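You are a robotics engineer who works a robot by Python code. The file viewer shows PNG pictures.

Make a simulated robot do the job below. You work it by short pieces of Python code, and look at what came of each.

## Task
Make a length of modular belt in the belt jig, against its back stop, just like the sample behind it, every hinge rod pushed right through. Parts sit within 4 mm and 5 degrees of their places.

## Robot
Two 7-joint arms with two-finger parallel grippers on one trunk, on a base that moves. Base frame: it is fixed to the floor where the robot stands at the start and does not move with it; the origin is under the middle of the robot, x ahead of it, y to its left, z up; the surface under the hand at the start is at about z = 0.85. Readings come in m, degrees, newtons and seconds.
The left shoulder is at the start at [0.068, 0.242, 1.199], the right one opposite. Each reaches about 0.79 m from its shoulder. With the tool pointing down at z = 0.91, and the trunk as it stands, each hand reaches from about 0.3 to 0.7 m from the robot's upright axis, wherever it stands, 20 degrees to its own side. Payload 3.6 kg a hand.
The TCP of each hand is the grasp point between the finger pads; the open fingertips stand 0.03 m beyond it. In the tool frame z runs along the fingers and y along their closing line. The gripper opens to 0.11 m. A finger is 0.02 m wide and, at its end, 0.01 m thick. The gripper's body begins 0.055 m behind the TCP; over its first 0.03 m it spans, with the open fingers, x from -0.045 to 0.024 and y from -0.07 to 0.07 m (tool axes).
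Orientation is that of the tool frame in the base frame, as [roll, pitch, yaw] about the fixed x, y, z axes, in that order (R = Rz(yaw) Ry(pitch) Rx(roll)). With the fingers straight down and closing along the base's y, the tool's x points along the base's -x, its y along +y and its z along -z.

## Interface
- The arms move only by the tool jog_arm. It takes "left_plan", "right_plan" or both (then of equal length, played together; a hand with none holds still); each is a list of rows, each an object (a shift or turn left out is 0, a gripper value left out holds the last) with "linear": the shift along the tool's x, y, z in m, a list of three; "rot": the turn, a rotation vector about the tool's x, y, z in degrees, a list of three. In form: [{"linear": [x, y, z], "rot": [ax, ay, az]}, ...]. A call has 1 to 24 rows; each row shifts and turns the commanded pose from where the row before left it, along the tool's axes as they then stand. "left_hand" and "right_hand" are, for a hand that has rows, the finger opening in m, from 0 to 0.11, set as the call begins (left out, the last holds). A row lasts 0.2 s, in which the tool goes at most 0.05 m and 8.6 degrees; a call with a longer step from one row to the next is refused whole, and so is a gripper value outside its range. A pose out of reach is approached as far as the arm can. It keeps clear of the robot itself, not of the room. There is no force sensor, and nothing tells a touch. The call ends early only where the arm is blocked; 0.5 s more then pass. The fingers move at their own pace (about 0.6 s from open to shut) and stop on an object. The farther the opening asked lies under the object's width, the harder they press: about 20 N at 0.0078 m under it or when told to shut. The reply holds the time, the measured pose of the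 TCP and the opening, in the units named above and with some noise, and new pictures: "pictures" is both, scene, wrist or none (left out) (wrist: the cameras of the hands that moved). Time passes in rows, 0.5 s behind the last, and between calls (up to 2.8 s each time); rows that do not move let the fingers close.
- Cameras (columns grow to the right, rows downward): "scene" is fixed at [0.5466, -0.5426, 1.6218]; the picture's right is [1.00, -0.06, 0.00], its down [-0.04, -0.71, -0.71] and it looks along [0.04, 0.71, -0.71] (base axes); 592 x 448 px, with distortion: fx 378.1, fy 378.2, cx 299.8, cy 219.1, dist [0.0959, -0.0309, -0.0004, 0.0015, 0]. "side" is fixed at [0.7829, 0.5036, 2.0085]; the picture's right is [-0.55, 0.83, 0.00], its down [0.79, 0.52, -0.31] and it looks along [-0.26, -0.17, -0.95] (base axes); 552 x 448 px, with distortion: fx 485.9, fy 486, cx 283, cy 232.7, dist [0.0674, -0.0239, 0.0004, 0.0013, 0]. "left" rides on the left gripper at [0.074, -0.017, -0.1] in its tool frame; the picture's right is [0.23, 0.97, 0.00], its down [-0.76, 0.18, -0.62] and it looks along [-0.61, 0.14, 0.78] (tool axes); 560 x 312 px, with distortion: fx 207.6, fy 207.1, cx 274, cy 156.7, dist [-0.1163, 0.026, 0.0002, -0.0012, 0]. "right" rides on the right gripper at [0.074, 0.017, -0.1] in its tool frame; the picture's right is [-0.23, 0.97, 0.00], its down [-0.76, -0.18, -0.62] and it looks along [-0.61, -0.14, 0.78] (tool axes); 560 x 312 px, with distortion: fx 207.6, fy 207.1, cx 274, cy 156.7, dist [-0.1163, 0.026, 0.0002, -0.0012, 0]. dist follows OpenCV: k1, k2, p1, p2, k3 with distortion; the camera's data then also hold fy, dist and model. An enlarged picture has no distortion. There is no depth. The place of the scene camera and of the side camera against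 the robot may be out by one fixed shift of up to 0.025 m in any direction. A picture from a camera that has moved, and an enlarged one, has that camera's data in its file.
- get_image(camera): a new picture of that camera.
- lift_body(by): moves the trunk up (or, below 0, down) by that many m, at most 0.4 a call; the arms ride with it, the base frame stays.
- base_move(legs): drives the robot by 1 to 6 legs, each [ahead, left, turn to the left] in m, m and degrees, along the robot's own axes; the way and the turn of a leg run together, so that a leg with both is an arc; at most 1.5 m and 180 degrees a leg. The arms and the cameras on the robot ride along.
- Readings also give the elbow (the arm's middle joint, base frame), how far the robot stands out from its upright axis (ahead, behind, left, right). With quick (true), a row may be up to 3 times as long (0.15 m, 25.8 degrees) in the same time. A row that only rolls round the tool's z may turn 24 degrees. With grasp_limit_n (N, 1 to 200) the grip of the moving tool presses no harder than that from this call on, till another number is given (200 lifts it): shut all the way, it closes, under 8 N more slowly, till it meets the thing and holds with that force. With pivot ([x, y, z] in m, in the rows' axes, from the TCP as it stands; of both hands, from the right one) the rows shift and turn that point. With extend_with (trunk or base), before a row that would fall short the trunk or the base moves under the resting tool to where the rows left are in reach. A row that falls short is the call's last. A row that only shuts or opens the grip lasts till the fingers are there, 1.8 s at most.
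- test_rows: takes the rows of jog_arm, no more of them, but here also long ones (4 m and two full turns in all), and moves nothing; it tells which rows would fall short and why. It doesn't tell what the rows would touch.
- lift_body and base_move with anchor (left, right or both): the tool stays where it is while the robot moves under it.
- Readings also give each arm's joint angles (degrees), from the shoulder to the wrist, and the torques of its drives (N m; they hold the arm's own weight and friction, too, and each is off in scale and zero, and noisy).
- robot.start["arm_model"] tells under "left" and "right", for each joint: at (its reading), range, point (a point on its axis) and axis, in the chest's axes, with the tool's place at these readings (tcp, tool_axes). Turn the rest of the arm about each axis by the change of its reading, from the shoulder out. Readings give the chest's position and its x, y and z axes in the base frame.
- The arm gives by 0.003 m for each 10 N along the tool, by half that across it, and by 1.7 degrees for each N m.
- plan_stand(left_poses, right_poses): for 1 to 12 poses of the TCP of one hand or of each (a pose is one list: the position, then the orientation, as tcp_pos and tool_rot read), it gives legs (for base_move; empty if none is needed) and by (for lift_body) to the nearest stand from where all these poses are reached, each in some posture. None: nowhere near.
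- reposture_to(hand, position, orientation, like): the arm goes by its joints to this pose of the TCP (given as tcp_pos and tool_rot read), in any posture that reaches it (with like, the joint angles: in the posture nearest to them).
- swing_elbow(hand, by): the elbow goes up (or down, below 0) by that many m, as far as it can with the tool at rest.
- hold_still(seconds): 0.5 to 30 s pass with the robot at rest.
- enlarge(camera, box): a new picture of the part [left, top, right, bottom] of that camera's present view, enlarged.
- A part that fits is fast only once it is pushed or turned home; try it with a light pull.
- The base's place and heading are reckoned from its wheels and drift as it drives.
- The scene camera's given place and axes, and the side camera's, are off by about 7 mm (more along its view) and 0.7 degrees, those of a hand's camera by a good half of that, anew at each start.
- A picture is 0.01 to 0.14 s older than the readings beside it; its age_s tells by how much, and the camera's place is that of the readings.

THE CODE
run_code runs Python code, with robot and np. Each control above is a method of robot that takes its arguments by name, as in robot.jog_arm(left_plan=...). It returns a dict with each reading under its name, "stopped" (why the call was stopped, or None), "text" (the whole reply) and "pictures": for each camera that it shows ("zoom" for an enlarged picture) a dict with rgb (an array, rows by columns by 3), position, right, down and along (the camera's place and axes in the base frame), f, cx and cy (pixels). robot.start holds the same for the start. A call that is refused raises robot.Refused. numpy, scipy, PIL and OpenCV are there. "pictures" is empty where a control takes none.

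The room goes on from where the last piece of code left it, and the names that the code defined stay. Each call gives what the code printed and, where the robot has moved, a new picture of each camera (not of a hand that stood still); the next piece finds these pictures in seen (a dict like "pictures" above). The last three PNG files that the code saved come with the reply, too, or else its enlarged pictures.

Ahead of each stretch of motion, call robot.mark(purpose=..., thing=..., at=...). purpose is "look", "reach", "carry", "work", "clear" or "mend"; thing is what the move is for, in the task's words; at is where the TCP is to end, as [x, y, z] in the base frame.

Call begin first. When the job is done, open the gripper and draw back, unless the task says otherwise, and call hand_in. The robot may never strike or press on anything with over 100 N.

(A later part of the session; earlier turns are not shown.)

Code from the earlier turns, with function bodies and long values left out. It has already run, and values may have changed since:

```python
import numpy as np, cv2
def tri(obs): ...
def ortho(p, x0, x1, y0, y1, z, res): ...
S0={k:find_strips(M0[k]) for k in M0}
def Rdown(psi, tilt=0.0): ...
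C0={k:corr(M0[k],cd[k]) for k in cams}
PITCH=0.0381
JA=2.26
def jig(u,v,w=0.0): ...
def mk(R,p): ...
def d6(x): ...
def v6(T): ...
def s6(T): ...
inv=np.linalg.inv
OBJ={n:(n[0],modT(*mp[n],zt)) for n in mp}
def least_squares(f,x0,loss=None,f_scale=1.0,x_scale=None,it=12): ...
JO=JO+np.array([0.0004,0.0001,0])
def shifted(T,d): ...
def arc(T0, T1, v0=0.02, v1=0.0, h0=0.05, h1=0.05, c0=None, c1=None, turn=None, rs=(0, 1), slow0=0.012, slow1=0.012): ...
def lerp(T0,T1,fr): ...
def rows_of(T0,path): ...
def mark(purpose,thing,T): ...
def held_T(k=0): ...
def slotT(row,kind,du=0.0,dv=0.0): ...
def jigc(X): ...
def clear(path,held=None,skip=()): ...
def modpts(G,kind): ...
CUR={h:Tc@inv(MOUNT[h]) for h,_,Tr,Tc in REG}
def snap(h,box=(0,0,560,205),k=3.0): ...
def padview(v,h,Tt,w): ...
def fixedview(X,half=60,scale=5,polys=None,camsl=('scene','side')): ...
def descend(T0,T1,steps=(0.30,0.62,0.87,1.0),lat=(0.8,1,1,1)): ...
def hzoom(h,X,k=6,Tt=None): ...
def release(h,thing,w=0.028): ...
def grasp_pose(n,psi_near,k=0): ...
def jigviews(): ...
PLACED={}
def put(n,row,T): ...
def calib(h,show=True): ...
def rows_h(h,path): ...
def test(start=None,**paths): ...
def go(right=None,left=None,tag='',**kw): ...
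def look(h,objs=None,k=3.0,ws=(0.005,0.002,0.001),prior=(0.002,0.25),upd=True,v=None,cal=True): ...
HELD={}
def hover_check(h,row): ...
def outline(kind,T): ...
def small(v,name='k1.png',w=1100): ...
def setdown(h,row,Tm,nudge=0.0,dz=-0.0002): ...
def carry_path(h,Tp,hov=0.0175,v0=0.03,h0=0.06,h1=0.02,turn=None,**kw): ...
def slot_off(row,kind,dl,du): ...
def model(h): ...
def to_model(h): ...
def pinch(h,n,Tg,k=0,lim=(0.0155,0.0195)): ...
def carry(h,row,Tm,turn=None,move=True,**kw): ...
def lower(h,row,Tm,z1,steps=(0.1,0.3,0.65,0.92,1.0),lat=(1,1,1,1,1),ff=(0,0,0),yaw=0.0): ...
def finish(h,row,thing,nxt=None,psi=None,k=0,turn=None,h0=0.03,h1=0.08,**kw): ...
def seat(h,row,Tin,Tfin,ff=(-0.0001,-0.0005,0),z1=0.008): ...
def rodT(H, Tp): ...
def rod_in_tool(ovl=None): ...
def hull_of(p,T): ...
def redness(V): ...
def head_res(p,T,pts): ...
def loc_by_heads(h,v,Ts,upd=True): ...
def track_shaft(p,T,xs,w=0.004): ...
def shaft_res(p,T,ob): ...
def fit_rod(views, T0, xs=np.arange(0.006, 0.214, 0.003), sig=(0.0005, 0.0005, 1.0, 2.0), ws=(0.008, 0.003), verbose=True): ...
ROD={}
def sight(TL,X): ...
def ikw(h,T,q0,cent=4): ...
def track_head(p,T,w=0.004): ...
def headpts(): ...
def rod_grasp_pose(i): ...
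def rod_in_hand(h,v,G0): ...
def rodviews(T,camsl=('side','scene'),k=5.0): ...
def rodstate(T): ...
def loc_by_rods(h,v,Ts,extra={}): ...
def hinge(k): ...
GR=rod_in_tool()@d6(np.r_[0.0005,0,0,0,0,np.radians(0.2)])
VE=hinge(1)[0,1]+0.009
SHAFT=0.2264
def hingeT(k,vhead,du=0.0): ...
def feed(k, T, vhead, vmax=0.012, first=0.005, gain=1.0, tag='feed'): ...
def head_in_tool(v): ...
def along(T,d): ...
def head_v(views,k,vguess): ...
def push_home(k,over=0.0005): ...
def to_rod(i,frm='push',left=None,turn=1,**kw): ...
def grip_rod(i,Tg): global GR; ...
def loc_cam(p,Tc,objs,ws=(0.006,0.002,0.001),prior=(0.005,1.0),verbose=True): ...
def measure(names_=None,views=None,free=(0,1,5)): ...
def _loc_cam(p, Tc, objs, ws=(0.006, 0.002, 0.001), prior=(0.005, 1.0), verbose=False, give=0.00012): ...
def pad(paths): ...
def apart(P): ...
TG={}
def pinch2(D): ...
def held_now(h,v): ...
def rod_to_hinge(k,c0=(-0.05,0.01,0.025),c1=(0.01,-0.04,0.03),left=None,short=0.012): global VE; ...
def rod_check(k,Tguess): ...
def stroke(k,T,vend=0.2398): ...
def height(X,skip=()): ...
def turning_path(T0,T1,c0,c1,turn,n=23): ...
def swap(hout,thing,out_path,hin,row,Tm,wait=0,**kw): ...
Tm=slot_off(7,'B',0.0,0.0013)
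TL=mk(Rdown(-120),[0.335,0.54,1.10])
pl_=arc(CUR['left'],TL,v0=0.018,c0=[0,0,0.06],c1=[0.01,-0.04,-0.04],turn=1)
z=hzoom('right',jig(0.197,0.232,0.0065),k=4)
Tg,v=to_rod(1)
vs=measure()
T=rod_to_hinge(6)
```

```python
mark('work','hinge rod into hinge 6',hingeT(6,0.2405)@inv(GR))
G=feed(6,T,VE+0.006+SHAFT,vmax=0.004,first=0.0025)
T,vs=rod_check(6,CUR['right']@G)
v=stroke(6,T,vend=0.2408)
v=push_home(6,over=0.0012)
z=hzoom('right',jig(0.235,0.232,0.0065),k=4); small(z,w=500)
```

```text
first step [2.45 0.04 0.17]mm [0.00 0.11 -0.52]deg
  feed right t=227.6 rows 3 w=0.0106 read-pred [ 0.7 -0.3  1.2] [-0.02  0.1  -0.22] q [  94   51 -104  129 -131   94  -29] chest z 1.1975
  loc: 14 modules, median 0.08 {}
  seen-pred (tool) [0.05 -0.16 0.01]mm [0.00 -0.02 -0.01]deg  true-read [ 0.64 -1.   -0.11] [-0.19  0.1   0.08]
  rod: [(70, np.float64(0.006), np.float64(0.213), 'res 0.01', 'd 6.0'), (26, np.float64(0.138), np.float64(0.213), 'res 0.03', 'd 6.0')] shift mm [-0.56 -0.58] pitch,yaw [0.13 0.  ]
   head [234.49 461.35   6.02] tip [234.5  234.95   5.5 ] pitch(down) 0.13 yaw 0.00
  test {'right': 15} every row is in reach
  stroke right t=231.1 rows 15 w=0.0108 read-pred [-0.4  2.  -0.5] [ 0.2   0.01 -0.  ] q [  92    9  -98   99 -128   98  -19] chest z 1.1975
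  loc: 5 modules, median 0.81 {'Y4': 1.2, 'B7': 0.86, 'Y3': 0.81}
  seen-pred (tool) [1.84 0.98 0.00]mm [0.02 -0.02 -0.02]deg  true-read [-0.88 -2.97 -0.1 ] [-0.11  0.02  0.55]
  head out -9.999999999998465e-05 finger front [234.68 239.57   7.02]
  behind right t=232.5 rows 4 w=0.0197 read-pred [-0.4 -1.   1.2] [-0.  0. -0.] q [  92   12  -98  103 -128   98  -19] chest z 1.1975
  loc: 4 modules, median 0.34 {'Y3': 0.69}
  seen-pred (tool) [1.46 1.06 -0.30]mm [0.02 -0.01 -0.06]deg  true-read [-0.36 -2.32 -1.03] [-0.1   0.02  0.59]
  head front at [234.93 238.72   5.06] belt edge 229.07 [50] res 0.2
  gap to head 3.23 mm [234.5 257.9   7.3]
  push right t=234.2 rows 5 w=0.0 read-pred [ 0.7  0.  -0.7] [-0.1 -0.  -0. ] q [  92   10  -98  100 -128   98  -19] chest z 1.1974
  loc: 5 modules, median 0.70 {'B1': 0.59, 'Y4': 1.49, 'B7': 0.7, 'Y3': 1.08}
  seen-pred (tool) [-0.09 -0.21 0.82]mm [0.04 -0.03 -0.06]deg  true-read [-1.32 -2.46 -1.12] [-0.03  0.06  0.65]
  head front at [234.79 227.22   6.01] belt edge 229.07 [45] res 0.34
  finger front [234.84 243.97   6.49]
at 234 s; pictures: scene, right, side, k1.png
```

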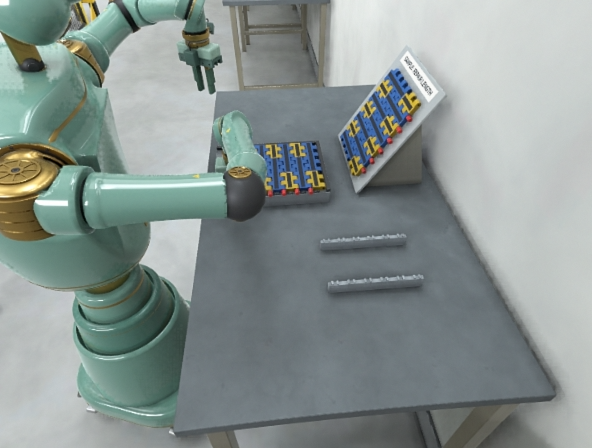

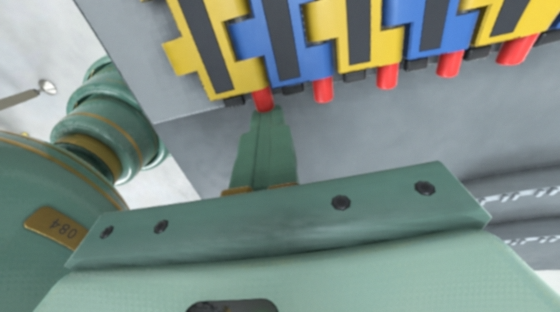

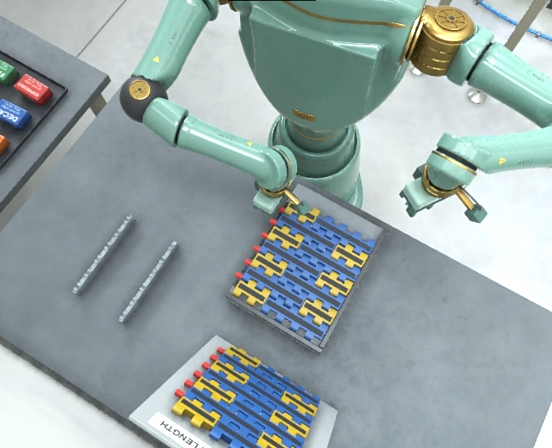

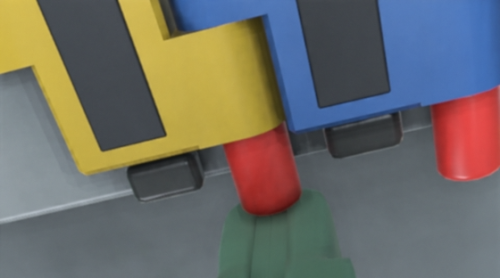

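```python
vs=jigviews(); vL=look('left',ws=(0.003,0.001),objs={n:OBJ[n] for n in PLACED if PLACED[n]<=4},v=snap('left',box=(280,0,560,200),k=5.0),cal=False)
measure(views=vs+[vL])
for k in range(1,7): head_v([vs[0],v] if k>2 else vs,k,hinge(k)[0,1]+0.009)
# sample: pose of its modules from the start pictures, then its heads
SM=[]
for nm,q in S0['side']:
    if nm!='Y': continue
    for nm2,q2 in S0['scene']:
        if nm2!='Y': continue
        X,e=tri([(C0['side'],q.mean(0)),(C0['scene'],q2.mean(0))])
        if e[0]<0.0008 and X[2]>0.88: SM.append(X)
SM=np.array(sorted(SM,key=lambda X:X[2])); print(np.round(SM,4))
lug=SM[SM[:,1]<0.45]; ex_=lug[-1]-lug[0]; print('pitch',np.linalg.norm(ex_)/6); ex_/=np.linalg.norm(ex_)
ey_=np.array([-np.sin(np.radians(JA)),np.cos(np.radians(JA)),0]); ez_=np.cross(ex_,ey_)
for j in range(6):
    T=mk(np.c_[ey_,-ex_,ez_],lug[0]+ex_*PITCH*(j+0.5)-ey_*0.0376-ez_*0.0069); T0_=T.copy()
    for it in range(2):
        ob=[(p,track_head(p,T)) for p in (C0['side'],C0['scene'])]; ob=[o for o in ob if len(o[1])>8]
        s_=least_squares(lambda x:np.concatenate([head_res(p,T@d6(np.r_[x,0,0,0]),o) for p,o in ob]),np.zeros(3),loss='l',f_scale=0.7); T=T@d6(np.r_[s_.x,0,0,0])
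    print('sample head vs edge (in +)',np.round(v6(inv(T0_)@T)[:3]*1000,2))
small(ortho(vs[0],0.36,0.68,0.235,0.54,JO[2]+0.0135,0.0003),w=750)
```

```text
loc: 8 modules, median 0.09 {}
  seen-pred (tool) [0.20 -0.04 0.02]mm [0.01 0.00 0.00]deg  true-read [ 0.6  -1.11 -0.04] [-0.18  0.11  0.08]
   B4 r1 (0.40 0.09 0.04deg); Y2 r1 (1.40 0.01 0.01deg); Y1 r2 (1.17 0.43 -0.31deg); B2 r2 (1.40 0.52 -0.12deg); B3 r3 (1.17 0.08 0.06deg); Y5 r3 (2.02 0.12 -0.10deg); B1 r4 (1.38 0.06 0.09deg); Y7 r4 (0.96 -0.16 0.31deg); Y4 r5 (0.94 0.26 -0.09deg); B5 r5 (0.55 0.06 -0.03deg); B7 r6 (0.23 0.31 -0.31deg); Y6 r6 (-0.27 -0.10 -0.01deg); Y3 r7 (1.63 0.29 0.21deg); B6 r7 (0.71 0.16 0.01deg)
  head front at [ 44.74 228.4    6.17] belt edge 227.61 [47, 50] res 0.1
  head front at [ 82.77 227.01   6.11] belt edge 226.99 [44, 51] res 0.09
  head front at [120.75 227.24   6.13] belt edge 227.57 [45, 43] res 0.18
  head front at [159.07 227.76   6.33] belt edge 228.07 [46, 44] res 0.15
  head front at [197.92 228.55   6.72] belt edge 228.85 [47, 43] res 0.2
  head front at [234.74 226.79   6.85] belt edge 227.28 [39, 45] res 0.59
[[0.7665 0.3913 0.8983]
 [0.7805 0.5442 0.9306]
 [0.8068 0.3929 0.9628]
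 [0.8208 0.5459 0.9952]
 [0.8471 0.3946 1.0273]
 [0.8874 0.3962 1.0919]]
pitch 0.03804669830814165
sample head vs edge (in +) [-1.54 -0.5   0.56]
sample head vs edge (in +) [-1.42 -0.3   0.48]
sample head vs edge (in +) [-1.79 -0.45  0.71]
sample head vs edge (in +) [-1.55 -0.18  0.47]
sample head vs edge (in +) [-1.64 -0.16  0.55]
sample head vs edge (in +) [-1.63 -0.16  0.69]
at 234 s; pictures: k1.png
```

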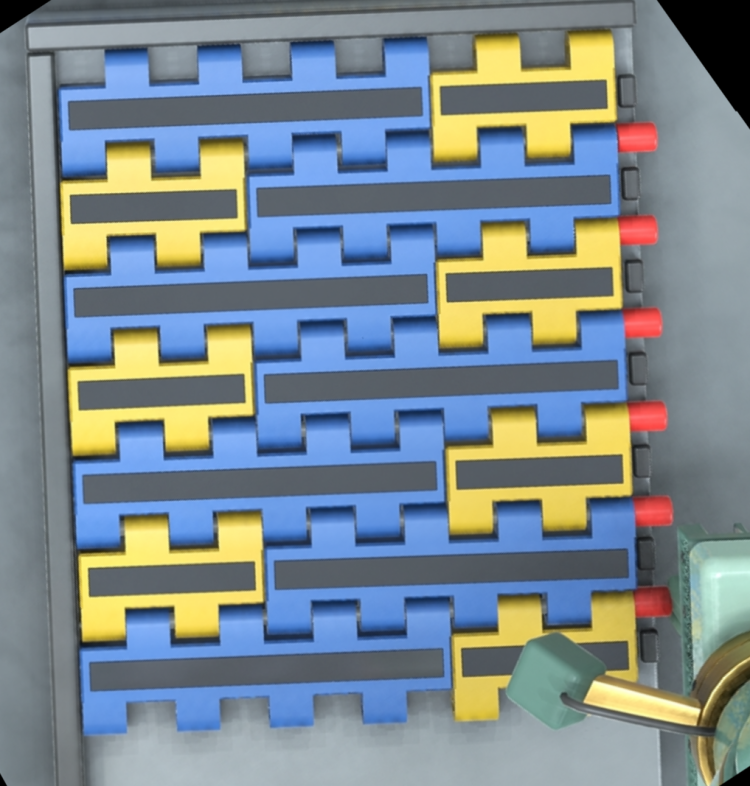

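```python
to_model('right'); T1=shifted(CUR['right'],[0.03,-0.10,0.11])
path=arc(CUR['right'],T1,v0=0,c0=[0.001,-0.04,0.012],c1=[-0.01,0.02,-0.04])
print(len(path))
print(test(right=path))
import inspect
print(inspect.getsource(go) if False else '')
for p in path: print(np.round(p[:3,3],4) if hasattr(p,'shape') and p.shape==(4,4) else p)
```

```text
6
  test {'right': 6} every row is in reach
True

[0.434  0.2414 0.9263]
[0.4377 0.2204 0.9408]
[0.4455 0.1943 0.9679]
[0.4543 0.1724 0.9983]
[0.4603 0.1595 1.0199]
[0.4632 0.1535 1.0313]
at 234 s; pictures: scene, side
```

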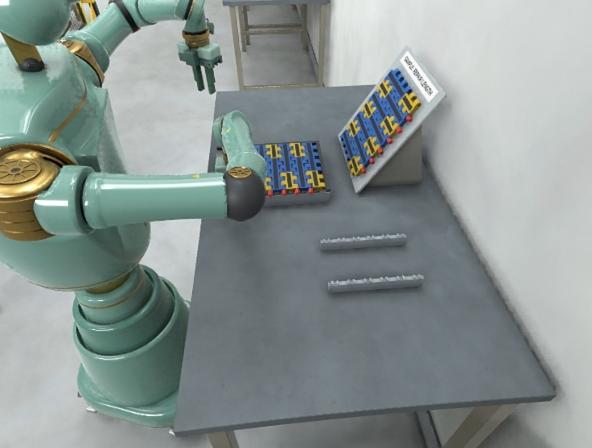

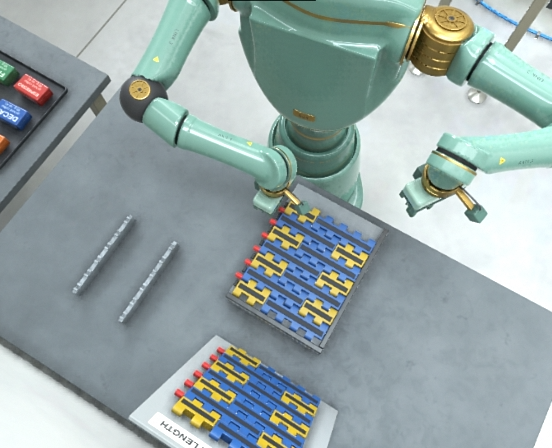

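```python
mark('clear','finished belt',T1)
r=go(right=path,right_hand=0.035,tag='clear')
```

```text
clear right t=235.8 rows 6 w=0.0351 read-pred [-0.8 -2.7 -0.1] [0.1 0.  0.1] q [ 106   29  -94  114 -117  106  -30] chest z 1.1974
at 236 s; pictures: scene, right, side
```

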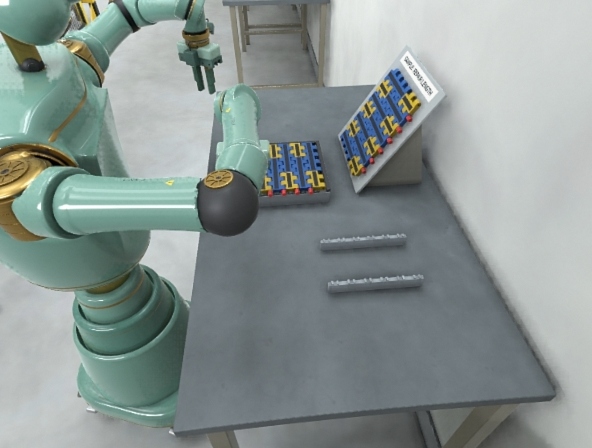

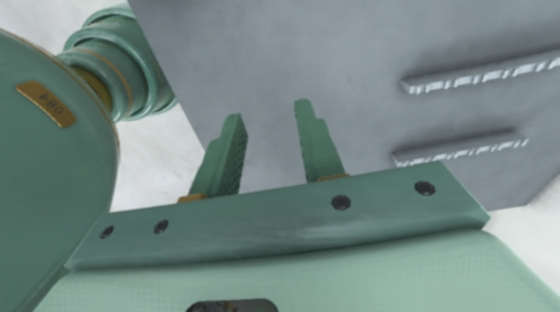

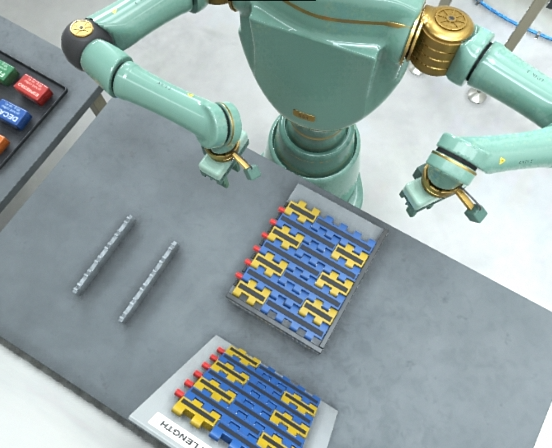

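```python
from PIL import Image
a=robot.enlarge(camera='side',box=[215,175,395,360])['pictures']['zoom']['rgb']
b=robot.enlarge(camera='side',box=[160,325,340,448])['pictures']['zoom']['rgb']
c=robot.enlarge(camera='scene',box=[240,50,450,215])['pictures']['zoom']['rgb']
Image.fromarray(a).save('fa.png');Image.fromarray(b).save('fb.png');Image.fromarray(c).save('fc.png')
try:
    vs=measure(); print([head_v(vs,k,hinge(k)[0,1]+0.009) for k in range(1,7)])
except Exception as e: print('err',e)
Image.fromarray(a).save('fa.png');Image.fromarray(b).save('fb.png');Image.fromarray(c).save('fc.png')
```

```text
B4 r1 (0.39 0.10 0.05deg); Y2 r1 (1.42 0.01 0.01deg); Y1 r2 (1.12 0.39 -0.33deg); B2 r2 (1.43 0.53 -0.12deg); B3 r3 (1.16 0.09 0.06deg); Y5 r3 (2.05 0.11 -0.11deg); B1 r4 (1.40 0.09 0.09deg); Y7 r4 (0.93 -0.17 0.32deg); Y4 r5 (1.01 0.30 -0.11deg); B5 r5 (0.53 0.10 -0.04deg); B7 r6 (0.23 0.35 -0.31deg); Y6 r6 (-0.33 -0.10 0.01deg); Y3 r7 (1.66 0.30 0.25deg); B6 r7 (0.70 0.18 0.01deg)
  head front at [ 44.74 228.4    6.17] belt edge 227.59 [47, 49] res 0.09
  head front at [ 82.77 227.01   6.13] belt edge 226.96 [44, 51] res 0.09
  head front at [120.79 227.33   6.14] belt edge 227.55 [46, 47] res 0.07
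  head front at [159.19 227.85   6.19] belt edge 228.0 [46, 51] res 0.11
  head front at [198.03 228.55   6.64] belt edge 228.85 [47] res 0.14
  head front at [235.13 226.93   6.56] belt edge 227.23 [43] res 0.08
[np.float64(0.22840244571218238), np.float64(0.22701443153046624), np.float64(0.22732916610208356), np.float64(0.22784948667294036), np.float64(0.2285473594175297), np.float64(0.22692833408035534)]
at 236 s; pictures: fa.png, fb.png, fc.png
```

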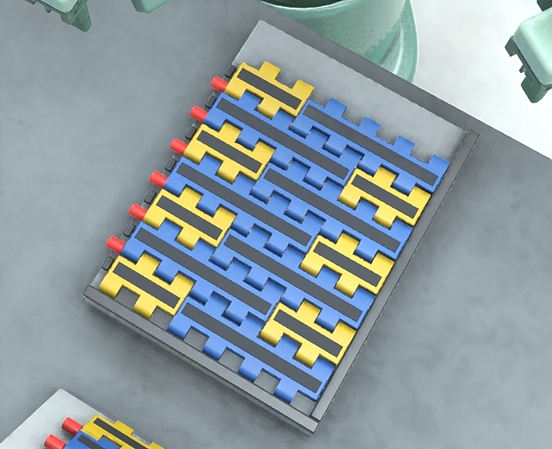

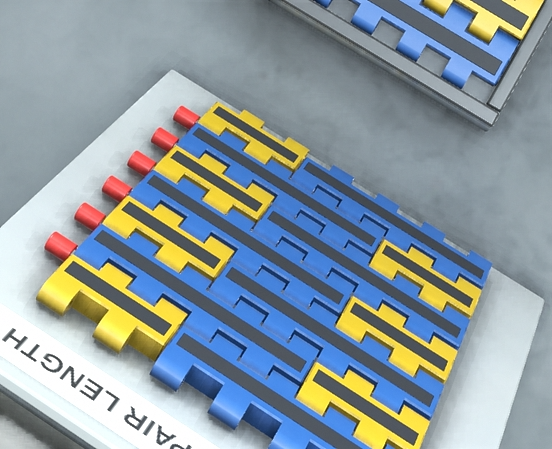

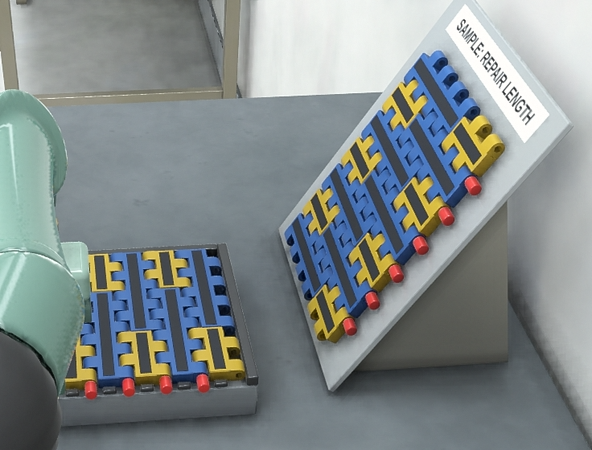

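Request:
hand_in()

```text
Handed in.
```

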